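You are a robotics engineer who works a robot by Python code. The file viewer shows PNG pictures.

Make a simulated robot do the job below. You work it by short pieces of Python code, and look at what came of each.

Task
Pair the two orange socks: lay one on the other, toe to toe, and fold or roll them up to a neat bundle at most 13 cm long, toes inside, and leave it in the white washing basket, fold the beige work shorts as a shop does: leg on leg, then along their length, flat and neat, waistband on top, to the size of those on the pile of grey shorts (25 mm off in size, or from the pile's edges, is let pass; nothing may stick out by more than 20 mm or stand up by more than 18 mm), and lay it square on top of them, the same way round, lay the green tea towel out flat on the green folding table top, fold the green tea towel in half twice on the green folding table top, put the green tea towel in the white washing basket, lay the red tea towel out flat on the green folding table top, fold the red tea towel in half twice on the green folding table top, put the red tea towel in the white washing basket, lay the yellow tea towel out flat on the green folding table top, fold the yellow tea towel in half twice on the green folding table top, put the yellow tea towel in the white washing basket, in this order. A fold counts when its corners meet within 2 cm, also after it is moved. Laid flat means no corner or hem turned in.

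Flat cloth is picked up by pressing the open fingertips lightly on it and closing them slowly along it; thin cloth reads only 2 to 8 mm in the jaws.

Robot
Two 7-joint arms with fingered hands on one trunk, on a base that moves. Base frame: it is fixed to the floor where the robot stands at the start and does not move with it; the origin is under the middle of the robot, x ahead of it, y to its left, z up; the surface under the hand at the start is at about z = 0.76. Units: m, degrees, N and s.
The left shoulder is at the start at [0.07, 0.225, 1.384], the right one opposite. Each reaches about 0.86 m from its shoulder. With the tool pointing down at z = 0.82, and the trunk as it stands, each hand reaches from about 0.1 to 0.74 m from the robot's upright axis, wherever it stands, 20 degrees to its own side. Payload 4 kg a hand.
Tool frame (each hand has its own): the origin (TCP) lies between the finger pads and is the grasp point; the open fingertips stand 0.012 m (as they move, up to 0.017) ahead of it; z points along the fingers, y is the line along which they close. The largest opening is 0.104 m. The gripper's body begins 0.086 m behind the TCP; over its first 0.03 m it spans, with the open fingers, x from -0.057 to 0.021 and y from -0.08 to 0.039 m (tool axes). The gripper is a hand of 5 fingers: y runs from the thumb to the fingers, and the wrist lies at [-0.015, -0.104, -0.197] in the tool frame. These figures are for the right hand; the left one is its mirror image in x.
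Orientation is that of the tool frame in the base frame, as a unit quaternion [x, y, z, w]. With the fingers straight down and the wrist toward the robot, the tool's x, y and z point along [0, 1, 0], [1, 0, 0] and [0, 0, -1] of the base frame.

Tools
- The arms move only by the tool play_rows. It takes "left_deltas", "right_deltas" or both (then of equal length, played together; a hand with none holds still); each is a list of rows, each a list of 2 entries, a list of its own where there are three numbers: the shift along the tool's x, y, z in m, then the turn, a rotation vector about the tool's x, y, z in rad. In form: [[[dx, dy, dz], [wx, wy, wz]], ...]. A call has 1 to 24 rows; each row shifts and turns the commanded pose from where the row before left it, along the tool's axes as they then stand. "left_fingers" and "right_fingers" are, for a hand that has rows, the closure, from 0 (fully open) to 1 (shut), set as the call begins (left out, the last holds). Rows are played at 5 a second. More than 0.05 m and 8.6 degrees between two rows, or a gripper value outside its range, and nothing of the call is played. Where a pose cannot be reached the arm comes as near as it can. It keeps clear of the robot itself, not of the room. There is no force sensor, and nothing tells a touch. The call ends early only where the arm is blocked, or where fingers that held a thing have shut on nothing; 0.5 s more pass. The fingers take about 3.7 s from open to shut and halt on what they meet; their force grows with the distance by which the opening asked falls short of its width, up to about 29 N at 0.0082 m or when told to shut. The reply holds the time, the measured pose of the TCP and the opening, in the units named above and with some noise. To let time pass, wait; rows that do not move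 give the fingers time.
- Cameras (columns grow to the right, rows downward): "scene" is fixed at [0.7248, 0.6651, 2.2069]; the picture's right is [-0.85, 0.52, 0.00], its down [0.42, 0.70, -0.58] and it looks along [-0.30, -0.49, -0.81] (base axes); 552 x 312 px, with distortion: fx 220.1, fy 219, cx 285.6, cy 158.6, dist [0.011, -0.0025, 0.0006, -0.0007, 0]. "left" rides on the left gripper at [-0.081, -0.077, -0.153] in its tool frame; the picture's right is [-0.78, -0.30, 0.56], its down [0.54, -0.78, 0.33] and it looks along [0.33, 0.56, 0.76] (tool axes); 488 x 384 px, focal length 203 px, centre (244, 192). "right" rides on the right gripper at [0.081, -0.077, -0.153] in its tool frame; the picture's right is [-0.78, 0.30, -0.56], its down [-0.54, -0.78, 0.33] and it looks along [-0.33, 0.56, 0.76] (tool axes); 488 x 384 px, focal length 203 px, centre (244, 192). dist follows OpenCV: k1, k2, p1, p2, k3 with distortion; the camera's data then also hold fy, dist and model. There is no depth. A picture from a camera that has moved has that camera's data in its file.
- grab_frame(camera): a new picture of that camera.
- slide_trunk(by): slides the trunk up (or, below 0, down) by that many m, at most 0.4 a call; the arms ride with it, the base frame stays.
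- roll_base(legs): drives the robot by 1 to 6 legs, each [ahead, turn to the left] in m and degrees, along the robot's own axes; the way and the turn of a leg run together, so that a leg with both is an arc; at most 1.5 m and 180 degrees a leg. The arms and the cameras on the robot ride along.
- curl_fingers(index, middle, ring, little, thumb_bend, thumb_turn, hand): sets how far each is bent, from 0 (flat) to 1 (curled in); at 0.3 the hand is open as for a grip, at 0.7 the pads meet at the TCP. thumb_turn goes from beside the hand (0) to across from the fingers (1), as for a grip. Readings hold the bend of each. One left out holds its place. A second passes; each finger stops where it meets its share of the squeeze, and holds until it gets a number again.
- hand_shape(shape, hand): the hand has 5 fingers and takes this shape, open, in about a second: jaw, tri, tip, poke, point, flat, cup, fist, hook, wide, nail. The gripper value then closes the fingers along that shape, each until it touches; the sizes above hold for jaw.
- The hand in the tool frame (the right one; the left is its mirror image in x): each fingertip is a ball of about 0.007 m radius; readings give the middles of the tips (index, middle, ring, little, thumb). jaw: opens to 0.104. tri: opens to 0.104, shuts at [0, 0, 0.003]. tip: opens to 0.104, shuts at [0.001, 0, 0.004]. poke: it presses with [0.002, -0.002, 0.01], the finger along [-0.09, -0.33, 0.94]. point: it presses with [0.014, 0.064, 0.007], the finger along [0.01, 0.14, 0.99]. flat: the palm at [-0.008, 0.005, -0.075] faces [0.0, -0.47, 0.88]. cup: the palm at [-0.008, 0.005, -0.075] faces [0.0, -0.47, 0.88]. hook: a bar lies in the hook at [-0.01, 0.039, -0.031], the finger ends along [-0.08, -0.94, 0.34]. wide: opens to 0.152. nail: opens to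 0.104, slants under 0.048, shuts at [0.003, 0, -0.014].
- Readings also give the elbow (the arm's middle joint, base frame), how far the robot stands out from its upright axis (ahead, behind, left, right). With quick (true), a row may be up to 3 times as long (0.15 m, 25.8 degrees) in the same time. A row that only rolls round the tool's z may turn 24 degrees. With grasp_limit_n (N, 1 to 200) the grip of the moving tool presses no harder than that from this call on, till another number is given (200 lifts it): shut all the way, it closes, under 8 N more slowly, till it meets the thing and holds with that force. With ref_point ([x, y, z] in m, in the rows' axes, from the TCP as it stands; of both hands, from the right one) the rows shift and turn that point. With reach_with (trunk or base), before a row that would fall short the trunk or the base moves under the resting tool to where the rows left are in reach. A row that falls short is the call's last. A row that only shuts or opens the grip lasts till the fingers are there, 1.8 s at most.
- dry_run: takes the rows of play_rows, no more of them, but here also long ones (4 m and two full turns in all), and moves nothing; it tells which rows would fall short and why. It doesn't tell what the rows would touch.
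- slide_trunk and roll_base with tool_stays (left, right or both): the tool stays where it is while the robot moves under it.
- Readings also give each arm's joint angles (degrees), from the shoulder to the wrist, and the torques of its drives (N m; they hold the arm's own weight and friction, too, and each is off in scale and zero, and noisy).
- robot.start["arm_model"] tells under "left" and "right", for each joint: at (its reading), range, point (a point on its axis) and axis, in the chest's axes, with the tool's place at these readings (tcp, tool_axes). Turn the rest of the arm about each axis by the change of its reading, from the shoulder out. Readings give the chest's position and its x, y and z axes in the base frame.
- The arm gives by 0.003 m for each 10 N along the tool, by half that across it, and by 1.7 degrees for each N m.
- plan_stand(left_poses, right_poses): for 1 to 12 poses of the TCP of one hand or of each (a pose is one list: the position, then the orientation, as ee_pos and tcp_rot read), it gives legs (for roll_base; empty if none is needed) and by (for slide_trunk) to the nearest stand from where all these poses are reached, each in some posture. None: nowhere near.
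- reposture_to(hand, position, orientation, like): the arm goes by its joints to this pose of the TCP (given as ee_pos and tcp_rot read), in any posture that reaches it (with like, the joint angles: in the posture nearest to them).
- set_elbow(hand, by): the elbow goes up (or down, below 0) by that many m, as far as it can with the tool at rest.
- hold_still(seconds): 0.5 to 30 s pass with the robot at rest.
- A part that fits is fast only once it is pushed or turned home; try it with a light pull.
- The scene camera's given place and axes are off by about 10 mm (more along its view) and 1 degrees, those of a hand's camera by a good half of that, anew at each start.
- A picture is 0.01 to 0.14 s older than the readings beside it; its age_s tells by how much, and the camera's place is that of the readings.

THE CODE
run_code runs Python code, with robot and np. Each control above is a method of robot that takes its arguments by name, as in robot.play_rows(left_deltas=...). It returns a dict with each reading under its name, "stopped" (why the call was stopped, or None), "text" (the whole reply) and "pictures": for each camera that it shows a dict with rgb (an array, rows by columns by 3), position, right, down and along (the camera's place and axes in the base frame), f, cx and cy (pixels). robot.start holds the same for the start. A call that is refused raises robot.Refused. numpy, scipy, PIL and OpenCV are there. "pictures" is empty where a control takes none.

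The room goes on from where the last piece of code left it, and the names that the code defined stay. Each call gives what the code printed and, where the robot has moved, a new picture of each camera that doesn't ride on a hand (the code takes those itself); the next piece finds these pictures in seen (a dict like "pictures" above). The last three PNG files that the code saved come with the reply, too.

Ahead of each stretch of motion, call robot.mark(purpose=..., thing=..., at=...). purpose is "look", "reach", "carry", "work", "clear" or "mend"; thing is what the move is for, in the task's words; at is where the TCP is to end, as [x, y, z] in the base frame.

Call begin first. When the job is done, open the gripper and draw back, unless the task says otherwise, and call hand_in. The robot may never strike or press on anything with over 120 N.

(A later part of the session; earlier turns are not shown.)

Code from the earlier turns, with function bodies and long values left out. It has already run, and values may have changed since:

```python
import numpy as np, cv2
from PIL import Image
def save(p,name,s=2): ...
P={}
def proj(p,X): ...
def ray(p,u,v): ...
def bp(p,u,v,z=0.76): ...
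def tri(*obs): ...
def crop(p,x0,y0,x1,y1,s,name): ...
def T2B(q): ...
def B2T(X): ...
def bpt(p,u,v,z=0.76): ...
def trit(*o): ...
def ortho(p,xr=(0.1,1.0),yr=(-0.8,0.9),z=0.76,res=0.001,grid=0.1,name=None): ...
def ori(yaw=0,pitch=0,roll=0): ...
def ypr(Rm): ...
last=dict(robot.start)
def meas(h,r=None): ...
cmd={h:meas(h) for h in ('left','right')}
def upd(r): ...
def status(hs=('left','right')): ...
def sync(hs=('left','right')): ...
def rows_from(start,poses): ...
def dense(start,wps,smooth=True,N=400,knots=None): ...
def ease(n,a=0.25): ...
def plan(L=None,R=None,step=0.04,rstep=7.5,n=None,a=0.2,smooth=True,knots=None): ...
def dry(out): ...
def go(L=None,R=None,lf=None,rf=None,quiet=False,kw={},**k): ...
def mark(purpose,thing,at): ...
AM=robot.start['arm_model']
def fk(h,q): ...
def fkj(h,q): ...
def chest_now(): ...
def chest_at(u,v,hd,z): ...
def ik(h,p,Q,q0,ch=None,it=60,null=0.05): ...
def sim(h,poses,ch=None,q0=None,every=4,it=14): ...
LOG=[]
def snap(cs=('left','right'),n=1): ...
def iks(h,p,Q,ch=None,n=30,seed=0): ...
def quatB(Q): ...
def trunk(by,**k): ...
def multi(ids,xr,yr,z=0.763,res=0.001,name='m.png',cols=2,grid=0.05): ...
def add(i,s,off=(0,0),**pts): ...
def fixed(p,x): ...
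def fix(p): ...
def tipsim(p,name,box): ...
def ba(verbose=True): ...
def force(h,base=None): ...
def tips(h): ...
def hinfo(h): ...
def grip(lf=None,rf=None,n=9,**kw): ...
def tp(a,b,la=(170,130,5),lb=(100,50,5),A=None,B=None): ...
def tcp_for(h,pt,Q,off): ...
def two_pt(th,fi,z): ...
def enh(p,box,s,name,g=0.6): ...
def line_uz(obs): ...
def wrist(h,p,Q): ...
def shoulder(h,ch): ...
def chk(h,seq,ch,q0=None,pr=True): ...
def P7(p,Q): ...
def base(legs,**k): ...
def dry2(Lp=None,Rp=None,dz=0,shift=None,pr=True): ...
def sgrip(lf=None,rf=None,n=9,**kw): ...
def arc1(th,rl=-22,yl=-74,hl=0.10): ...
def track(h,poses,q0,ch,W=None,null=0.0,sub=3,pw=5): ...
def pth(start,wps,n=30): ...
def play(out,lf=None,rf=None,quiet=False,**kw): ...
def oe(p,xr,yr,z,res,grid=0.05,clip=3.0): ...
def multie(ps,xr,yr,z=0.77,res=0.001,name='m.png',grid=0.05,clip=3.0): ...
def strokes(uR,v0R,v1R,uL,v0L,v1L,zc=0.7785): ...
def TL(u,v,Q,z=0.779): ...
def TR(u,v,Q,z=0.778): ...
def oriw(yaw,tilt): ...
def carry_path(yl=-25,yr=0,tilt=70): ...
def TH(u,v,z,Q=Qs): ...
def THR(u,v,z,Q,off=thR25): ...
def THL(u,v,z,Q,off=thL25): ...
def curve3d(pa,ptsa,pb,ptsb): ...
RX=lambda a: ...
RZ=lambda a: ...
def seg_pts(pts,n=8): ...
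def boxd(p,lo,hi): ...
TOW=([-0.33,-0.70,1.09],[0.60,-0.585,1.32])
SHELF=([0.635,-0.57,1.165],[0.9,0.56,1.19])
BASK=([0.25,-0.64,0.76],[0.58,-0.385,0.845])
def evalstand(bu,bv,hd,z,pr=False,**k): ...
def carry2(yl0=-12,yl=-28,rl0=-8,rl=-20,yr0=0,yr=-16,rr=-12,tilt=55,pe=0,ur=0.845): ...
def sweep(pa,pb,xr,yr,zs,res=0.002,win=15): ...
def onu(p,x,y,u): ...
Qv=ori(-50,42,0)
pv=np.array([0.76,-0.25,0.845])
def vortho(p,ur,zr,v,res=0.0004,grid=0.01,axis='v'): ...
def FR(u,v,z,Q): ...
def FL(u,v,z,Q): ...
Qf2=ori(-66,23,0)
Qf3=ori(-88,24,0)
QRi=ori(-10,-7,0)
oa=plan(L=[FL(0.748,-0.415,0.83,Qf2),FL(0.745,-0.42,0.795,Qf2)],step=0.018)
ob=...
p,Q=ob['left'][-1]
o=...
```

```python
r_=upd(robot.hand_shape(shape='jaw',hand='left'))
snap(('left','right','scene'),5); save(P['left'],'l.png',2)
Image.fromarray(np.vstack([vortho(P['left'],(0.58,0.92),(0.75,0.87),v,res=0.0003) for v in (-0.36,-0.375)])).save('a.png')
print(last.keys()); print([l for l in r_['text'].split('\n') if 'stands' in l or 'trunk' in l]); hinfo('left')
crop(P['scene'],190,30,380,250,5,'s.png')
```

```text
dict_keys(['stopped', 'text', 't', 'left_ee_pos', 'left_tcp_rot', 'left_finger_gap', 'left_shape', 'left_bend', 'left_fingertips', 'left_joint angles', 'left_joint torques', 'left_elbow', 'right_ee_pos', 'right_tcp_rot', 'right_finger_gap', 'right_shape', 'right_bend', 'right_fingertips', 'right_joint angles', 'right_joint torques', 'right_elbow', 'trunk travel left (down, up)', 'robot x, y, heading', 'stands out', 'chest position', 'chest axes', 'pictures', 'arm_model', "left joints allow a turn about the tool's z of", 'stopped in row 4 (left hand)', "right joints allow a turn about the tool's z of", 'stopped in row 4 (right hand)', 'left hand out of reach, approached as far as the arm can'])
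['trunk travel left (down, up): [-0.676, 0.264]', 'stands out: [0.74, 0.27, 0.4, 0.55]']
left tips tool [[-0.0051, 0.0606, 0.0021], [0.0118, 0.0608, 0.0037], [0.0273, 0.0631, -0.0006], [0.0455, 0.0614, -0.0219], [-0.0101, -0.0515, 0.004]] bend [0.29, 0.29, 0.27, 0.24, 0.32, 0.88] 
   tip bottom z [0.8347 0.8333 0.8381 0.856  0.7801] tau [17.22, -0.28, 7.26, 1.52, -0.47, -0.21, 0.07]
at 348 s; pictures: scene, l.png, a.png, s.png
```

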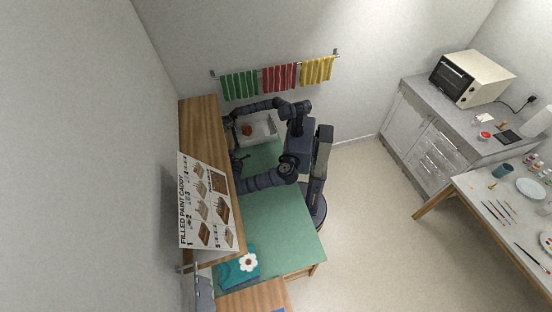

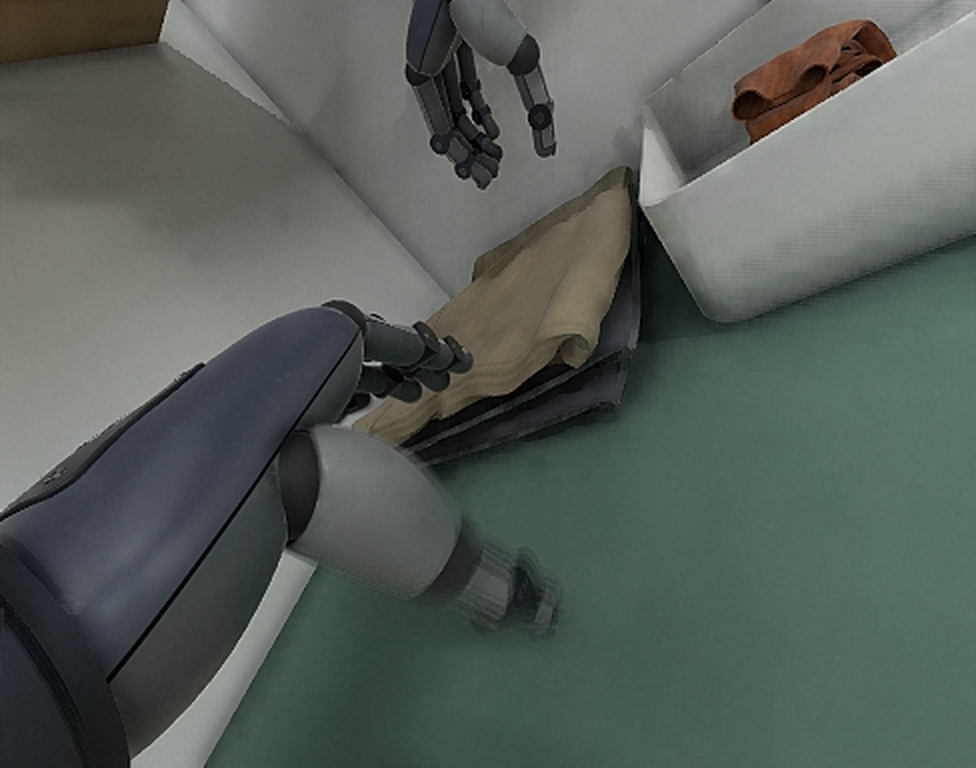

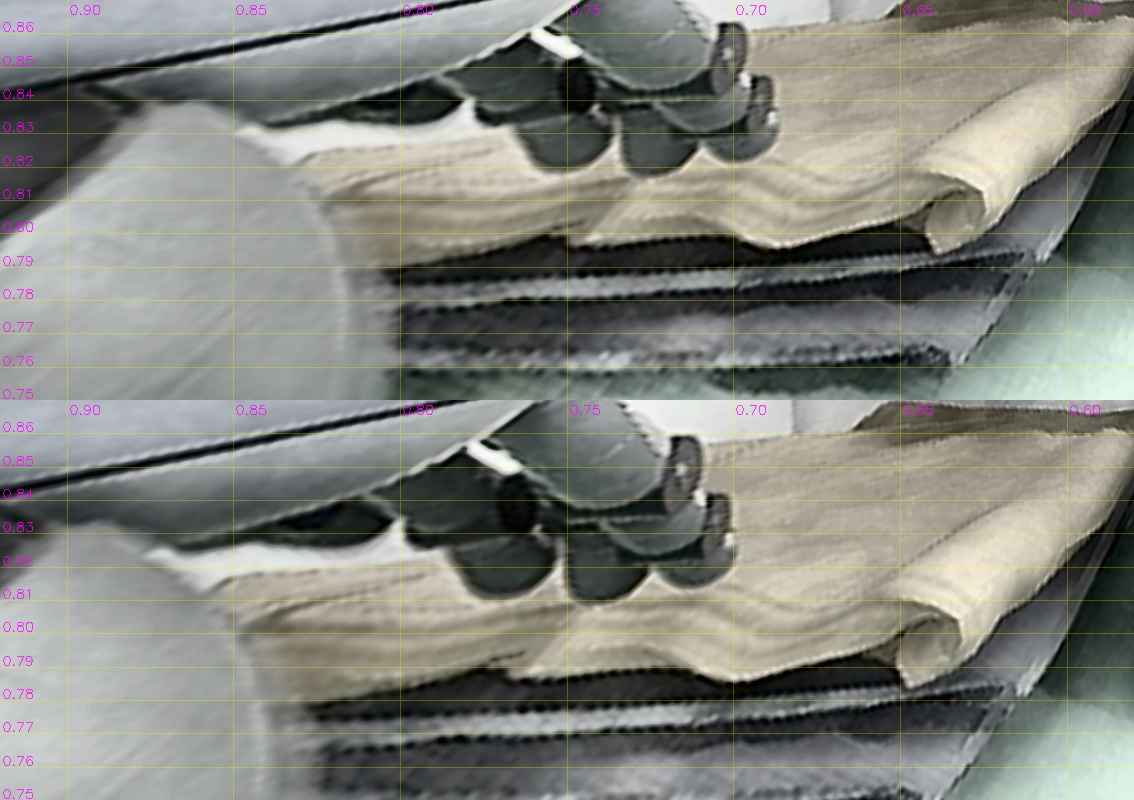

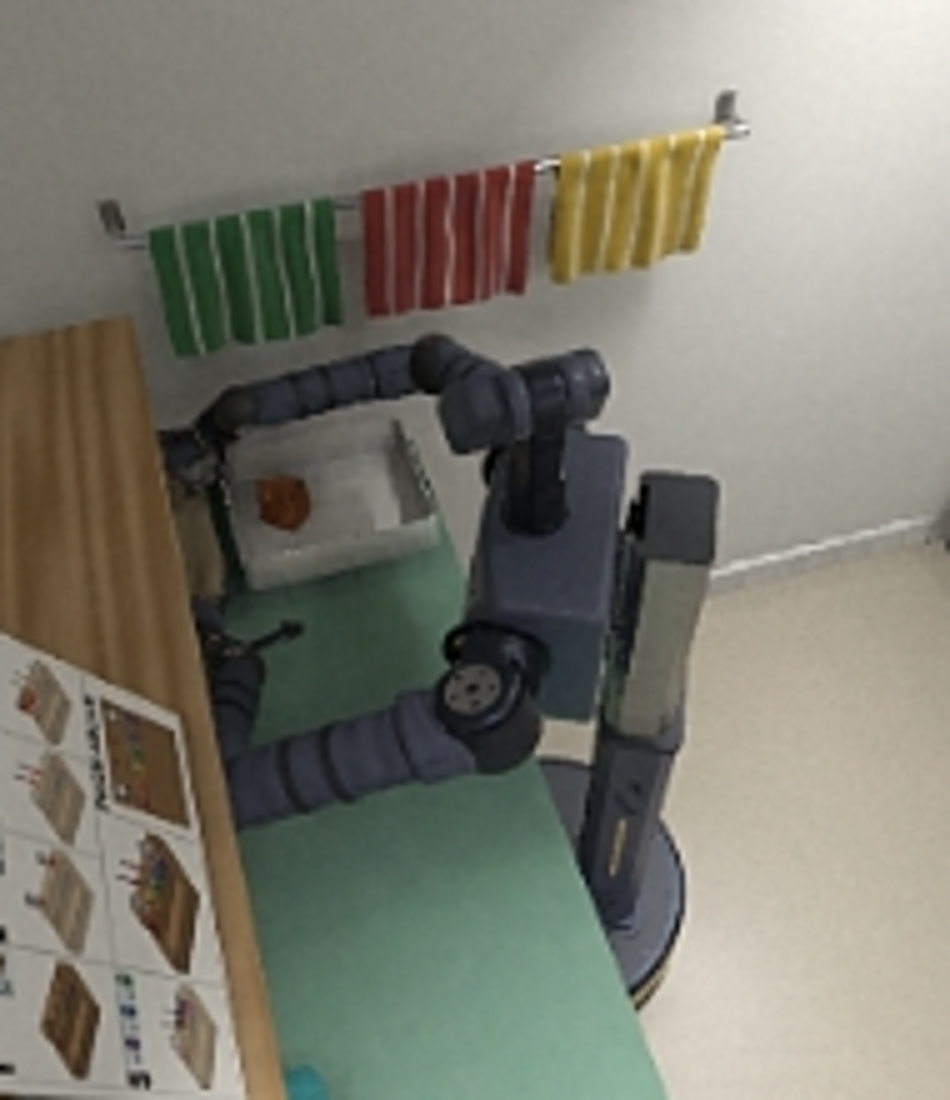

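```python
mark('reach','beige work shorts',[0.845,-0.368,0.80])
o=plan(L=[(pv,Qv)],step=0.025,rstep=6)
play(o,lf=0.88)
snap(('left',),5); save(P['left'],'l.png',2)
Image.fromarray(np.vstack([vortho(p,(0.58,0.92),(0.75,0.87),-0.365,res=0.0003) for p in (LOG[175],P['left'])])).save('a.png')
print([ (p['id'],p['cam']) for p in LOG[173:]])
enh(P['left'],(255,120,400,240),7,'b.png')
```

```text
left T [ 0.7605 -0.2491  0.8445] ypr [-50.3  42.1   0.4] err mm [ 0.5  0.9 -0.5] gap 0.016 elbow [0.659 0.203 1.049] q [65.3, 26.4, -103.3, 90.3, -30.3, -47.7, 110.8]
 t 349.8 base [0.1976, -0.0036, -41.6] chest [0.1924 0.0429 1.1805] stopped None
[(173, 'left'), (174, 'right'), (175, 'left'), (176, 'left'), (177, 'left'), (178, 'right'), (179, 'left'), (180, 'right'), (181, 'left'), (182, 'right'), (183, 'left'), (184, 'right'), (185, 'left'), (186, 'right'), (187, 'scene'), (188, 'left')]
at 350 s; pictures: scene, l.png, a.png, b.png
```

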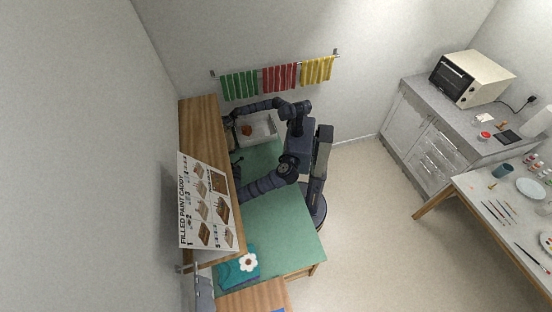

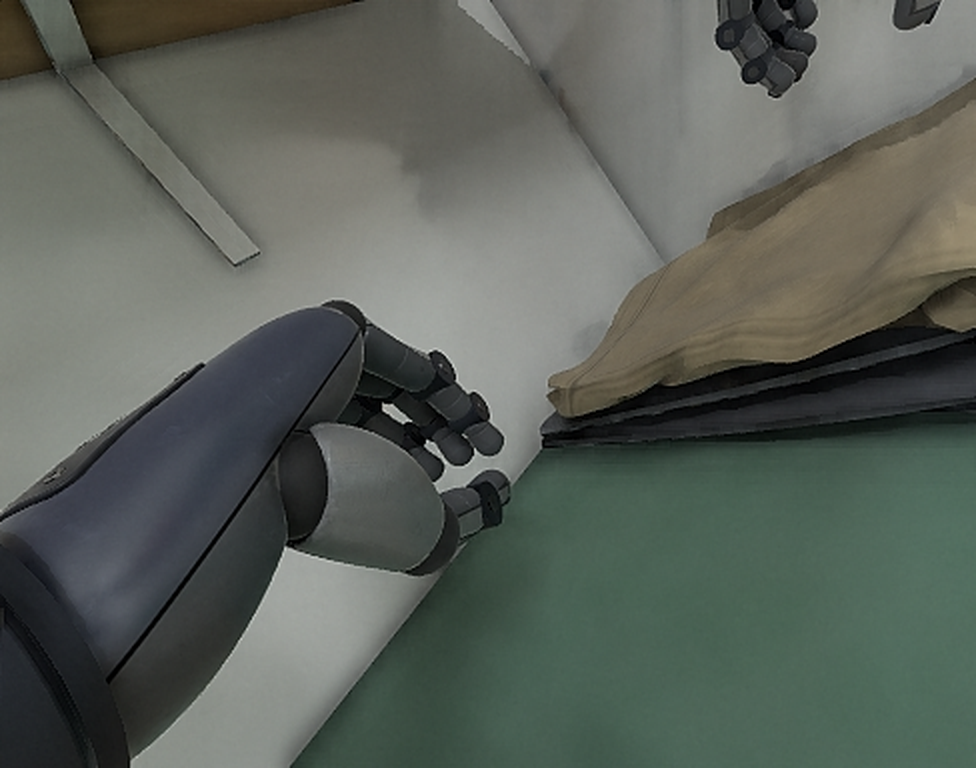

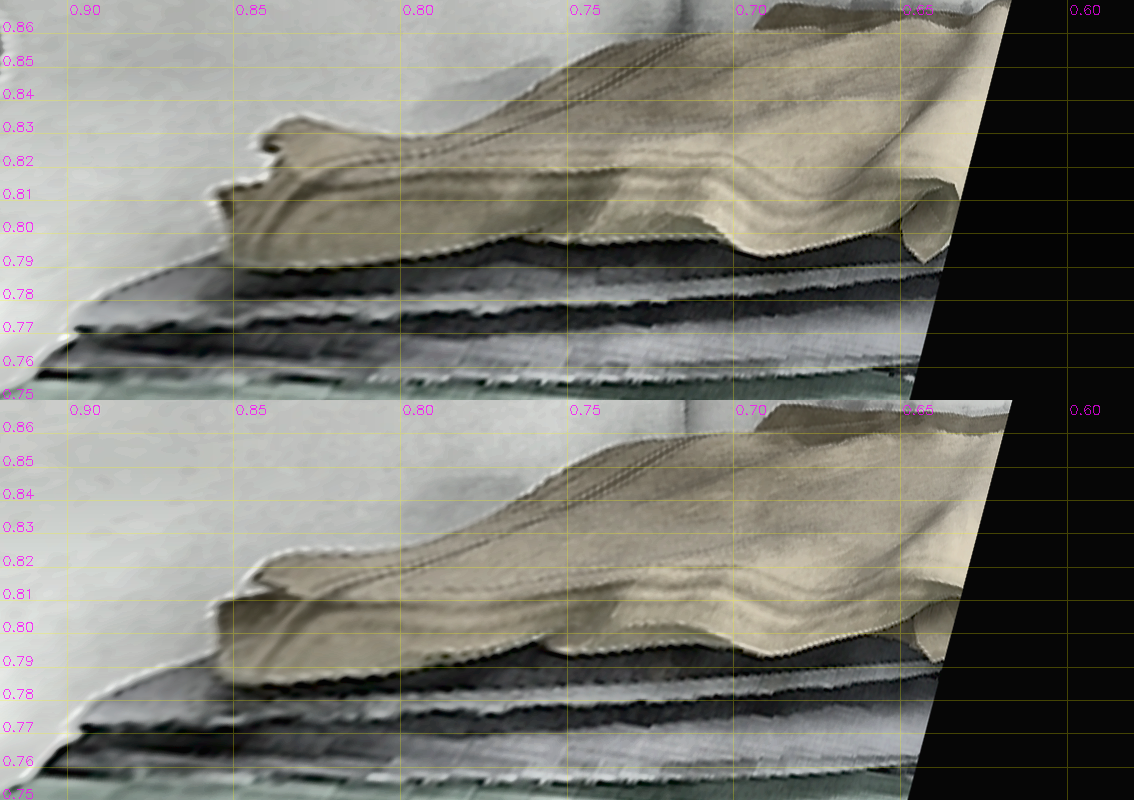

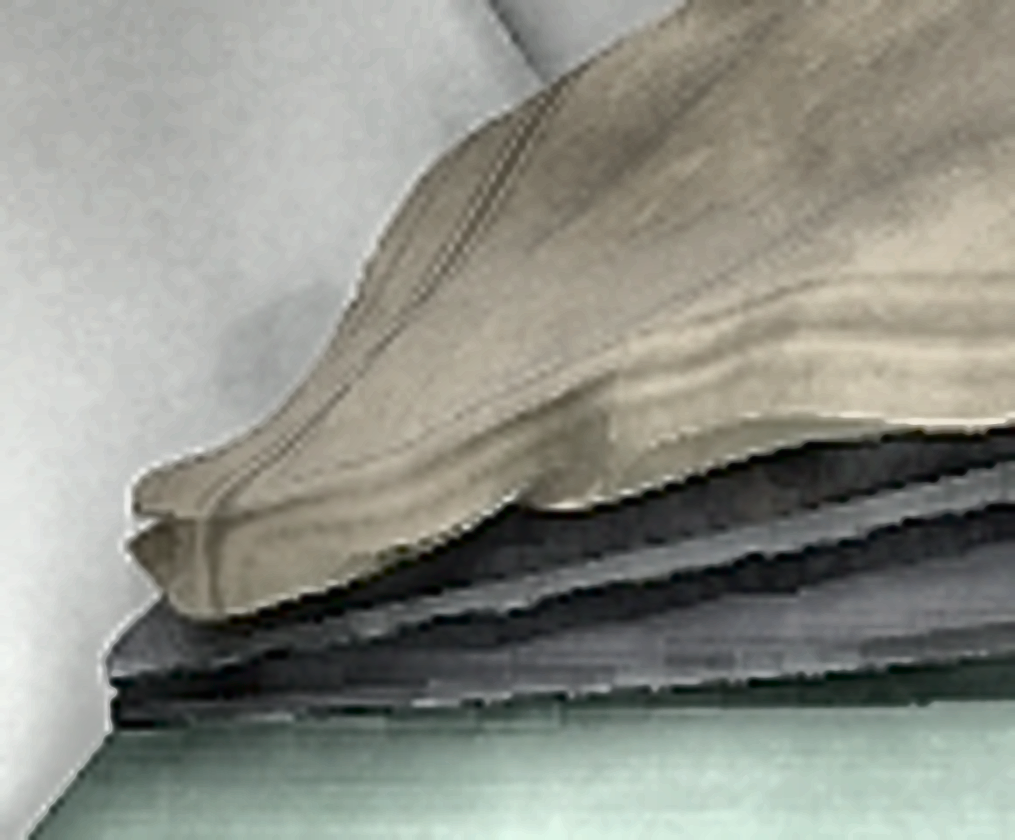

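```python
Qp=ori(-52,27,0)
mark('work','beige work shorts',[0.843,-0.374,0.795])
o=plan(L=[([0.825,-0.345,0.86],ori(-51,33,0)),([0.843,-0.374,0.835],Qp),([0.843,-0.374,0.797],Qp)],step=0.022)
if dry2(o['left'],None):
    tauL0=np.array(last['left_joint torques'])
    try: play(o,lf=0.97)
    except RuntimeError as e: print(e)
    hinfo('left'); print(tips('left').round(3))
    snap(('left','right'),2); save(P['left'],'l.png',2); save(P['right'],'r.png',2)
```

```text
every row is in reach
left T [ 0.8427 -0.3727  0.8048] ypr [-51.9  27.3  -0.1] err mm [-0.3  1.3  7.8] gap 0.0044 elbow [0.599 0.025 1.056] q [68.4, -6.5, -103.0, 27.5, 12.6, -10.7, 81.1]
 t 353.1 base [0.1976, -0.0035, -41.6] chest [0.1901 0.0443 1.1802] stopped None
left tips tool [[-0.0059, 0.0084, 0.0037], [0.0107, 0.0094, 0.004], [0.0275, 0.0088, 0.0001], [0.0437, 0.011, -0.0114], [-0.0005, -0.0016, 0.0007]] bend [0.68, 0.68, 0.69, 0.69, 0.74, 1.0] 
   tip bottom z [0.7984 0.7985 0.8017 0.8129 0.7964] tau [12.51, -0.07, 1.12, -0.44, 0.09, -0.28, -0.21]
[[ 0.844 -0.384  0.805]
 [ 0.857 -0.374  0.806]
 [ 0.869 -0.362  0.809]
 [ 0.88  -0.349  0.82 ]
 [ 0.842 -0.372  0.803]]
at 353 s; pictures: scene, l.png, r.png
```

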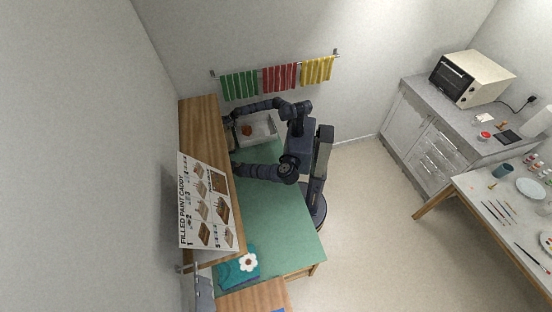

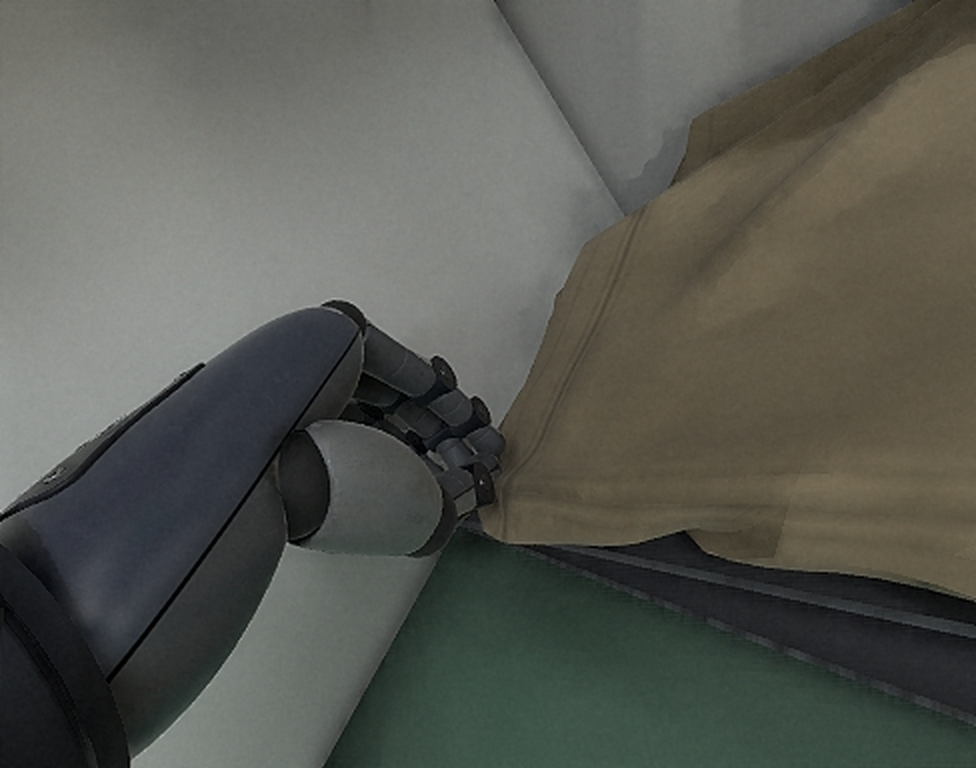

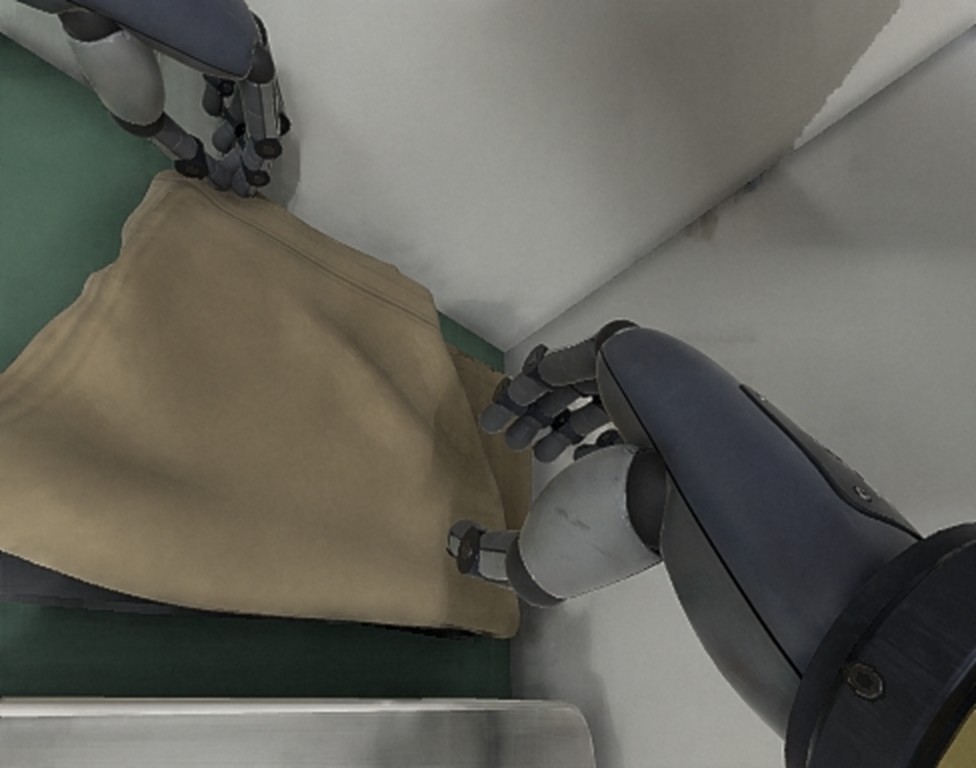

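```python
def rot_about(pose,c,ang):
    R_=RZ(ang); c=np.array([c[0],c[1],0]); return (R_@(np.array(pose[0])-c)+c,R_@pose[1])
def report(h,o,name=''):
    rg=np.array(AM[h]['range']); Qs_=np.array([x[0] for x in o]); mg=np.minimum(Qs_-rg[:,0],rg[:,1]-Qs_).min(0); A=np.array([seg_pts(x[1]) for x in o])
    print('   %s %s err %.3f mg %.0f(j%d) q_end %s elb %s wr %s | tow %.3f shelf %.3f bask %.3f zmin %.2f'%(name,h[0],max(x[2] for x in o),mg.min(),mg.argmin()+1,o[-1][0].round(0).astype(int).tolist(),o[-1][1][3].round(2),o[-1][1][5].round(2),boxd(A,*TOW).min(),boxd(A,*SHELF).min(),boxd(A,*BASK).min(),A[...,2].min()))
c0,_=chest_now()
for hd,z,pt in ((-62,1.18,118),(-62,1.10,118),(-70,1.10,118),(-55,1.10,118),(-62,1.10,110)):
    print(hd,z,pt)
    tg={'left':[([0.55,-0.40,1.05],ori(-75,90,0)),([0.58,-0.595,1.115],ori(-80,pt,0))],'right':[([0.30,-0.42,1.05],ori(-70,90,0)),([0.34,-0.595,1.115],ori(-78,pt,0))]}
    for h in tg:
        pre=rot_about(tg[h][0],c0,-27.4-hd); pre=(pre[0]+[0,0,c0[2]-z],pre[1])
        o=track(h,pth(cmd[h],[pre],20),last[h+'_joint angles'],chest_now()); report(h,o,'retract')
        o=track(h,pth((np.array(tg[h][0][0]),tg[h][0][1]),tg[h][1:],15),o[-1][0],chest_at(c0[0],c0[1],hd,z)); report(h,o,'take   ')
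```

```text
-62 1.18 118
   retract l err 0.000 mg 23(j2) q_end [37, 43, -71, 113, -87, -63, 119] elb [0.59 0.33 0.98] wr [0.6  0.02 0.95] | tow 0.434 shelf 0.121 bask 0.250 zmin 0.93
   take    l err 0.000 mg 1(j7) q_end [62, 2, -74, 29, -112, -83, 171] elb [ 0.55 -0.18  1.03] wr [ 0.57 -0.47  0.93] | tow 0.197 shelf 0.119 bask 0.085 zmin 0.93
   retract r err 0.000 mg 14(j4) q_end [8, 31, -55, 126, -101, -68, 90] elb [ 0.12 -0.35  0.89] wr [ 0.37 -0.17  0.95] | tow 0.097 shelf 0.171 bask 0.117 zmin 0.89
   take    r err 0.000 mg 20(j4) q_end [37, 23, -51, 81, -117, -76, 121] elb [ 0.02 -0.35  0.94] wr [ 0.3  -0.48  0.93] | tow 0.194 shelf 0.410 bask 0.085 zmin 0.89
-62 1.1 118
   retract l err 0.000 mg 22(j4) q_end [45, 46, -70, 122, -73, -61, 109] elb [0.61 0.33 1.01] wr [0.6  0.02 1.03] | tow 0.433 shelf 0.117 bask 0.251 zmin 0.93
   take    l err 0.000 mg 11(j7) q_end [67, 10, -74, 47, -107, -73, 161] elb [ 0.6  -0.16  0.98] wr [ 0.57 -0.47  0.93] | tow 0.197 shelf 0.165 bask 0.085 zmin 0.93
   retract r err 0.000 mg 6(j4) q_end [19, 32, -57, 137, -86, -70, 74] elb [ 0.17 -0.38  0.91] wr [ 0.37 -0.17  1.03] | tow 0.096 shelf 0.168 bask 0.103 zmin 0.91
   take    r err 0.000 mg 10(j4) q_end [44, 27, -53, 91, -107, -70, 111] elb [ 0.01 -0.38  0.89] wr [ 0.3  -0.48  0.93] | tow 0.194 shelf 0.410 bask 0.078 zmin 0.83
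-70 1.1 118
   retract l err 0.000 mg 16(j4) q_end [44, 57, -71, 128, -72, -69, 110] elb [0.6  0.39 1.05] wr [0.6  0.08 1.03] | tow 0.435 shelf 0.117 bask 0.253 zmin 0.93
   take    l err 0.000 mg 18(j7) q_end [64, 24, -73, 61, -103, -73, 154] elb [ 0.63 -0.17  0.97] wr [ 0.57 -0.47  0.93] | tow 0.197 shelf 0.146 bask 0.085 zmin 0.93
   retract r err 0.000 mg 10(j4) q_end [21, 24, -59, 132, -85, -62, 75] elb [ 0.2  -0.35  0.9 ] wr [ 0.4  -0.15  1.03] | tow 0.097 shelf 0.167 bask 0.078 zmin 0.90
   take    r err 0.000 mg 15(j4) q_end [48, 16, -56, 82, -110, -68, 116] elb [ 0.02 -0.36  0.89] wr [ 0.3  -0.48  0.93] | tow 0.194 shelf 0.410 bask 0.077 zmin 0.82
-55 1.1 118
   retract l err 0.000 mg 23(j2) q_end [46, 36, -69, 116, -74, -54, 109] elb [0.62 0.28 0.99] wr [ 0.59 -0.03  1.03] | tow 0.431 shelf 0.118 bask 0.249 zmin 0.93
   take    l err 0.000 mg 1(j7) q_end [70, -6, -76, 29, -110, -75, 171] elb [ 0.55 -0.17  0.99] wr [ 0.57 -0.47  0.93] | tow 0.197 shelf 0.181 bask 0.085 zmin 0.91
   retract r err 0.000 mg 2(j4) q_end [16, 39, -56, 141, -87, -77, 73] elb [ 0.14 -0.4   0.93] wr [ 0.35 -0.19  1.03] | tow 0.095 shelf 0.170 bask 0.129 zmin 0.93
   take    r err 0.000 mg 5(j4) q_end [40, 37, -50, 98, -103, -73, 108] elb [-0.  -0.4  0.9] wr [ 0.3  -0.48  0.93] | tow 0.194 shelf 0.410 bask 0.080 zmin 0.85
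-62 1.1 110
   retract l err 0.000 mg 22(j4) q_end [45, 46, -70, 122, -73, -61, 109] elb [0.61 0.33 1.01] wr [0.6  0.02 1.03] | tow 0.433 shelf 0.117 bask 0.251 zmin 0.93
   take    l err 0.000 mg 19(j7) q_end [66, 16, -73, 60, -101, -63, 153] elb [ 0.62 -0.14  0.97] wr [ 0.57 -0.45  0.95] | tow 0.198 shelf 0.165 bask 0.102 zmin 0.93
   retract r err 0.000 mg 6(j4) q_end [19, 32, -57, 137, -86, -70, 74] elb [ 0.17 -0.38  0.91] wr [ 0.37 -0.17  1.03] | tow 0.096 shelf 0.168 bask 0.103 zmin 0.91
   take    r err 0.000 mg 9(j4) q_end [42, 28, -51, 98, -97, -65, 103] elb [ 0.   -0.37  0.89] wr [ 0.29 -0.45  0.95] | tow 0.194 shelf 0.403 bask 0.092 zmin 0.83
at 353 s; pictures: none, as the robot has not moved
```

```python
snap(('scene',),6); p=P['scene']; c,C=chest_now()
s=7; x0,y0,x1,y1=270,95,350,245
im=cv2.resize(p['rgb'][y0:y1,x0:x1],None,fx=s,fy=s,interpolation=cv2.INTER_CUBIC); im=((im/255.)**0.7*255).astype(np.uint8); raw=im.copy()
def line(a,b,col):
    uv=proj(p,T2B(np.array([a,b]))); uv=((uv-[x0,y0])*s).round().astype(int); cv2.line(im,tuple(map(int,uv[0])),tuple(map(int,uv[1])),col,1)
def body(x,y,z): return np.array([c[0],c[1],0])+C@np.array([x,y,z])
xs=(-0.19,-0.09); ys=(-0.05,0.05)
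for x in xs:
    for y in ys: line(body(x,y,0.3),body(x,y,1.3),(255,0,0))
for z in (0.3,0.76,1.3):
    cs=[body(xs[0],ys[0],z),body(xs[1],ys[0],z),body(xs[1],ys[1],z),body(xs[0],ys[1],z)]
    for i in range(4): line(cs[i],cs[(i+1)%4],(255,255,0))
line(body(0,0,0.3),body(0,0,1.3),(0,255,255))
Image.fromarray(np.hstack([raw,im])).save('a.png')
```

```text
at 353 s; pictures: a.png
```

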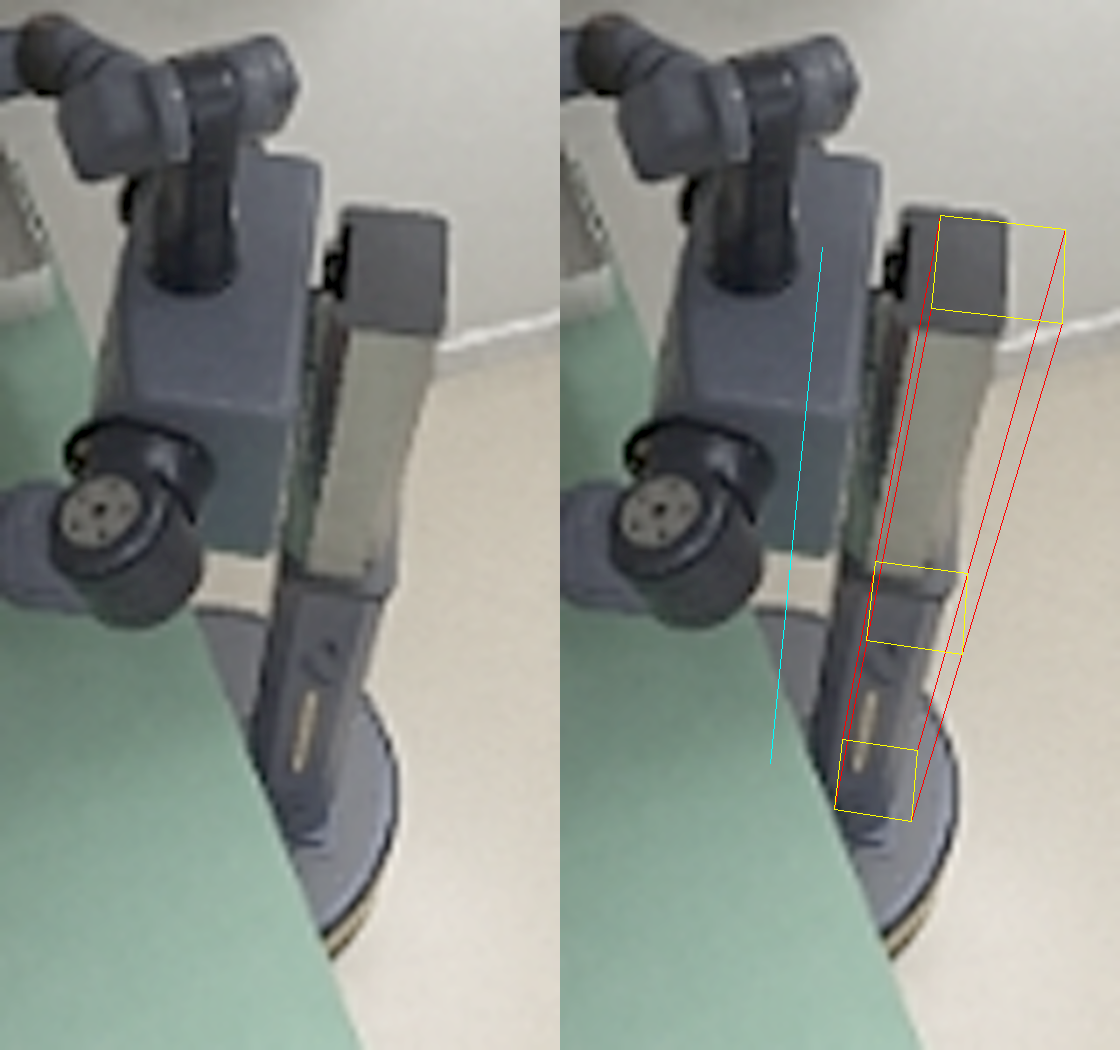

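```python
Sx=(0.183,0.055,-66)
for z in (1.18,1.14):
  for pt,yw,rl in ((115,-80,0),(115,-70,0),(115,-90,0),(115,-80,-15),(115,-80,15),(115,-70,15),(115,-90,15)):
    h='left'; W=[([0.55,-0.40,1.05],ori(-75,90,0)),([0.58,-0.595,1.115],ori(yw,pt,rl))]
    pre=rot_about(W[0],c0,-27.4-Sx[2]); pre=(pre[0]+[0,0,c0[2]-z],pre[1])
    o=track(h,pth(cmd[h],[pre],20),last[h+'_joint angles'],chest_now())
    o=track(h,pth((np.array(W[0][0]),W[0][1]),W[1:],15),o[-1][0],chest_at(*Sx,z)); report(h,o,str((z,pt,yw,rl)))
```

```text
(1.18, 115, -80, 0) l err 0.000 mg 6(j7) q_end [61, 11, -74, 40, -109, -78, 166] elb [ 0.58 -0.16  1.03] wr [ 0.57 -0.46  0.94] | tow 0.198 shelf 0.111 bask 0.091 zmin 0.94
   (1.18, 115, -70, 0) l err 0.000 mg 19(j7) q_end [60, 10, -72, 42, -106, -79, 153] elb [ 0.57 -0.16  1.02] wr [ 0.55 -0.46  0.94] | tow 0.195 shelf 0.112 bask 0.091 zmin 0.94
   (1.18, 115, -90, 0) l err 0.006 mg 1(j7) q_end [63, 12, -77, 36, -111, -79, 171] elb [ 0.58 -0.17  1.04] wr [ 0.6  -0.46  0.94] | tow 0.197 shelf 0.110 bask 0.091 zmin 0.94
   (1.18, 115, -80, -15) l err 0.009 mg 1(j7) q_end [66, 12, -83, 31, -113, -81, 171] elb [ 0.58 -0.17  1.05] wr [ 0.62 -0.46  0.94] | tow 0.195 shelf 0.110 bask 0.095 zmin 0.94
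   (1.18, 115, -80, 15) l err 0.000 mg 22(j7) q_end [59, 6, -69, 41, -103, -81, 150] elb [ 0.55 -0.17  1.02] wr [ 0.52 -0.47  0.94] | tow 0.190 shelf 0.113 bask 0.092 zmin 0.94
   (1.18, 115, -70, 15) l err 0.000 mg 25(j2) q_end [60, 2, -68, 36, -101, -85, 142] elb [ 0.53 -0.18  1.02] wr [ 0.5  -0.48  0.94] | tow 0.183 shelf 0.114 bask 0.092 zmin 0.94
   (1.18, 115, -90, 15) l err 0.000 mg 12(j7) q_end [60, 10, -71, 43, -104, -78, 160] elb [ 0.57 -0.16  1.02] wr [ 0.54 -0.46  0.94] | tow 0.195 shelf 0.112 bask 0.092 zmin 0.94
   (1.14, 115, -80, 0) l err 0.000 mg 11(j7) q_end [63, 15, -74, 49, -106, -74, 161] elb [ 0.6  -0.16  1.  ] wr [ 0.57 -0.46  0.94] | tow 0.198 shelf 0.134 bask 0.091 zmin 0.94
   (1.14, 115, -70, 0) l err 0.000 mg 23(j7) q_end [62, 13, -72, 50, -103, -75, 149] elb [ 0.59 -0.16  0.99] wr [ 0.55 -0.46  0.94] | tow 0.195 shelf 0.135 bask 0.091 zmin 0.94
   (1.14, 115, -90, 0) l err 0.003 mg 1(j7) q_end [65, 16, -76, 45, -109, -74, 171] elb [ 0.6  -0.16  1.01] wr [ 0.6  -0.46  0.94] | tow 0.197 shelf 0.134 bask 0.091 zmin 0.94
   (1.14, 115, -80, -15) l err 0.007 mg 1(j7) q_end [68, 17, -81, 41, -113, -76, 171] elb [ 0.61 -0.16  1.02] wr [ 0.62 -0.46  0.94] | tow 0.195 shelf 0.133 bask 0.095 zmin 0.94
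   (1.14, 115, -80, 15) l err 0.000 mg 27(j7) q_end [61, 10, -69, 49, -99, -78, 145] elb [ 0.57 -0.17  0.99] wr [ 0.52 -0.47  0.94] | tow 0.190 shelf 0.136 bask 0.092 zmin 0.94
   (1.14, 115, -70, 15) l err 0.000 mg 28(j4) q_end [62, 5, -68, 45, -98, -81, 136] elb [ 0.55 -0.18  0.99] wr [ 0.5  -0.48  0.94] | tow 0.183 shelf 0.136 bask 0.092 zmin 0.94
   (1.14, 115, -90, 15) l err 0.000 mg 16(j7) q_end [62, 13, -71, 51, -101, -75, 156] elb [ 0.59 -0.16  0.99] wr [ 0.54 -0.46  0.94] | tow 0.195 shelf 0.135 bask 0.092 zmin 0.94
at 353 s; pictures: none, as the robot has not moved
```

```python
mark('clear','beige work shorts',pv)
sync(['left'])
try: go(L=[([0.838,-0.368,0.835],Qp),([0.80,-0.31,0.852],ori(-51,35,0)),(pv,Qv)],step=0.025)
except RuntimeError as e: print(e)
snap(('left','right'),5); save(P['left'],'l.png',2)
Image.fromarray(np.vstack([vortho(p,(0.58,0.92),(0.75,0.87),-0.365,res=0.0003) for p in (LOG[188],P['left'])])).save('a.png')
multie([P['right']],(0.54,0.92),(-0.70,-0.30),z=0.80,res=0.0006,name='m.png')
```

```text
left T [ 0.7613 -0.2503  0.8375] ypr [-50.3  41.6   0.3] err mm [ 1.3 -0.3 -7.5] gap 0.004 elbow [0.617 0.223 0.978] q [47.5, 26.2, -78.9, 88.9, -31.2, -38.2, 90.5]
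 t 355.7 base [0.1976, -0.0036, -41.6] chest [0.1924 0.0428 1.1811] stopped None
at 356 s; pictures: scene, l.png, a.png, m.png
```

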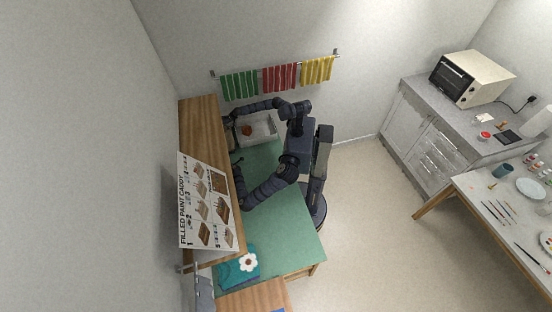

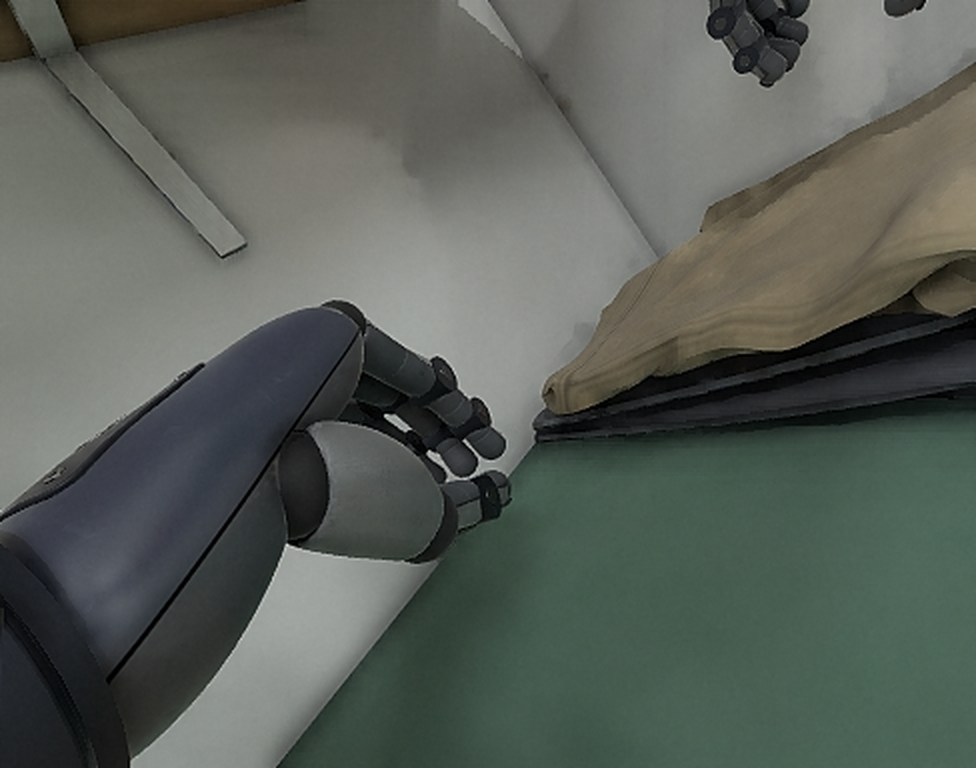

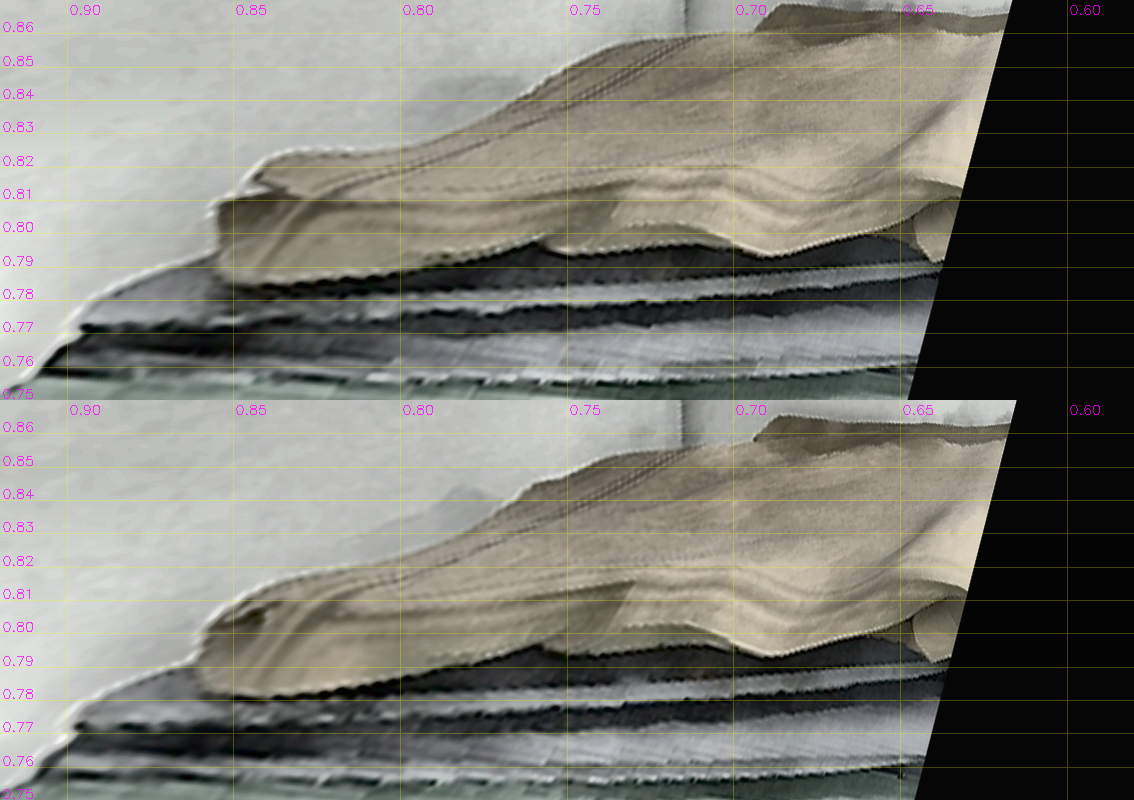

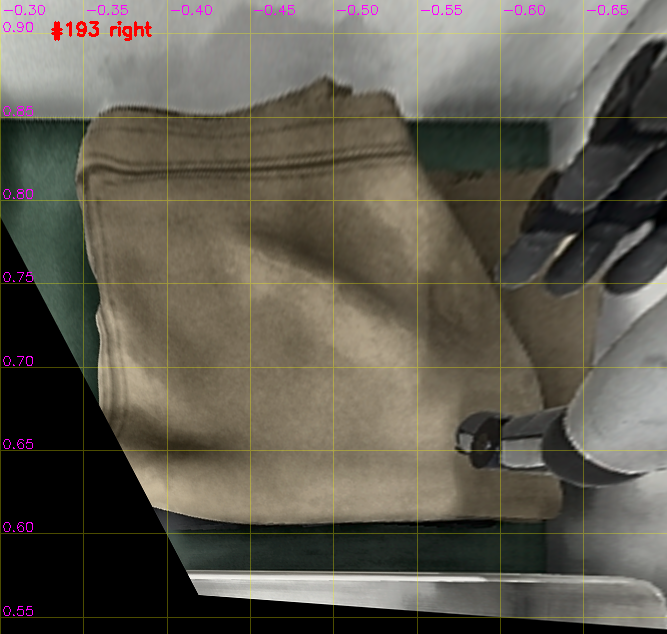

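```python
sync()
snap(('left','right'),8)
enh(P['right'],(165,110,245,180),11,'a.png'); enh(P['left'],(285,95,365,175),11,'b.png')
multie([P['right']],(0.80,0.90),(-0.58,-0.44),z=0.80,res=0.0002,name='m.png',grid=0.01)
```

```text
at 356 s; pictures: a.png, b.png, m.png
```

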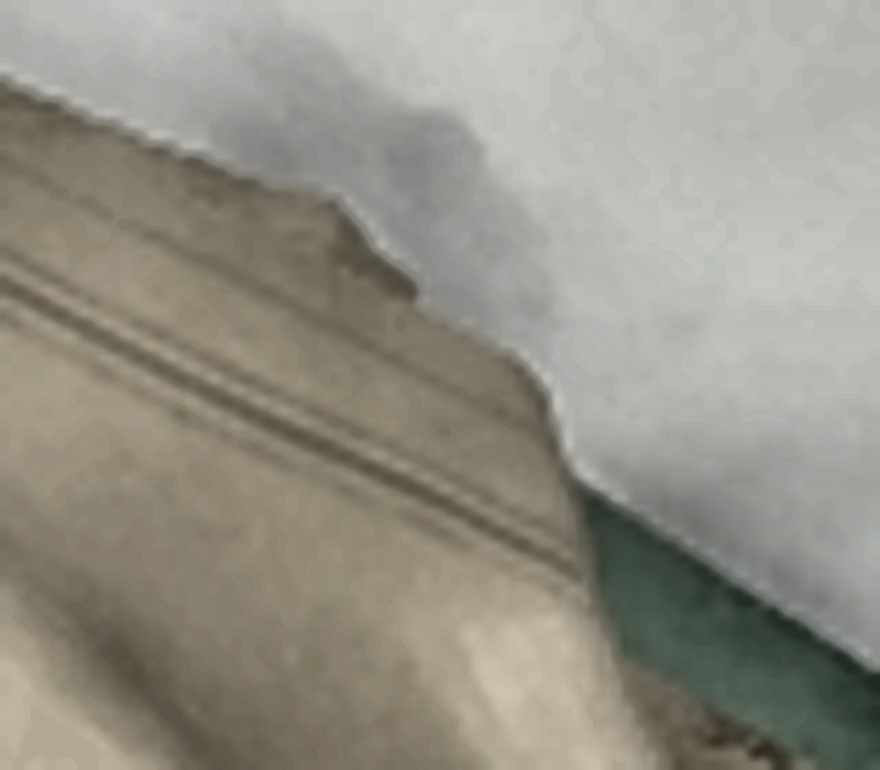

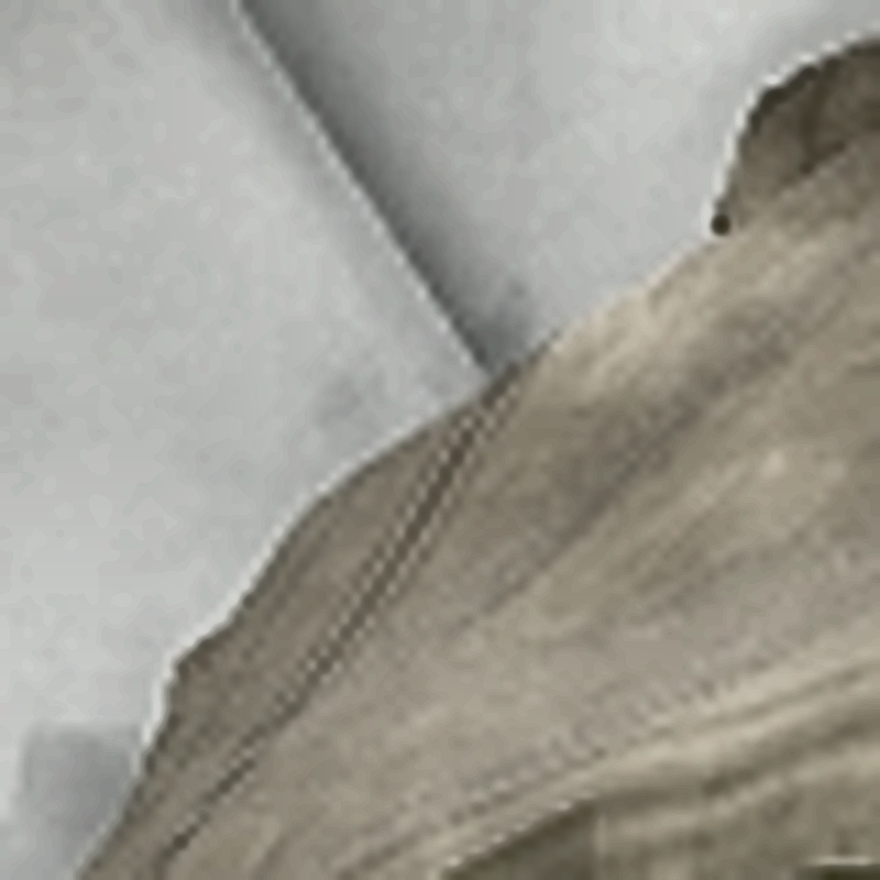

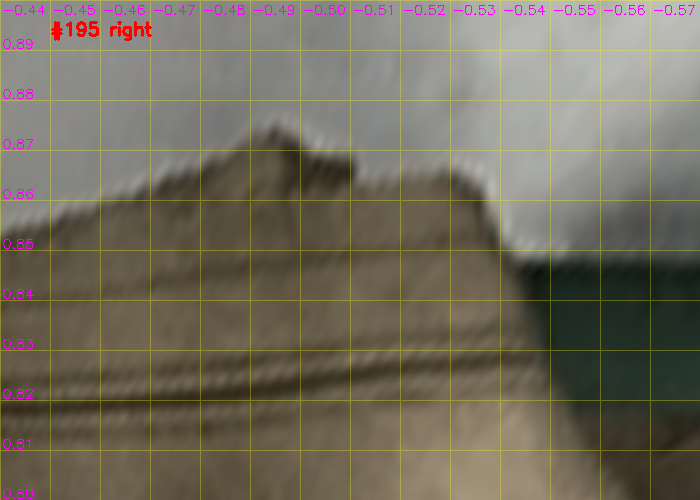

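```python
c0,_=chest_now()
WL=([0.55,-0.42,1.06],ori(-76,95,5)); WR=([0.31,-0.43,1.06],ori(-72,95,0))
def back_pose(W,S):
    "pose now that rides to W when the base goes to stand S=(u,v,heading)"
    c,C=chest_now(); C2=RZ(S[2]); c2=np.array([S[0],S[1],c[2]]); return (C@C2.T@(np.array(W[0])-c2)+c,C@C2.T@W[1])
pl,pr_=back_pose(WL,Sx),back_pose(WR,Sx); print(pl[0],pr_[0])
mark('reach','green tea towel',[0.34,-0.595,1.115])
o=plan(L=[pl],R=[([0.64,-0.47,0.93],ori(-18,30,-3)),pr_],step=0.035,rstep=7.5)
print(len(o['left']))
for h in o: report(h,track(h,o[h],last[h+'_joint angles'],chest_now()))
print(min(np.linalg.norm(a[0]-b[0]) for a,b in zip(o['left'],o['right'])))
ok=dry2(o['left'],o['right'])
```

```text
[ 0.7766 -0.0946  1.0599] [ 0.5966 -0.2536  1.0599]
15
    l err 0.000 mg 37(j4) q_end [35, 41, -66, 107, -91, -67, 119] elb [0.59 0.32 0.97] wr [0.63 0.02 0.94] | tow 0.537 shelf 0.159 bask 0.320 zmin 0.92
    r err 0.000 mg 18(j4) q_end [14, 24, -57, 117, -105, -65, 94] elb [ 0.18 -0.34  0.89] wr [ 0.43 -0.16  0.94] | tow 0.095 shelf 0.160 bask 0.096 zmin 0.89
0.24019825136434372
   every row is in reach
at 356 s; pictures: scene
```

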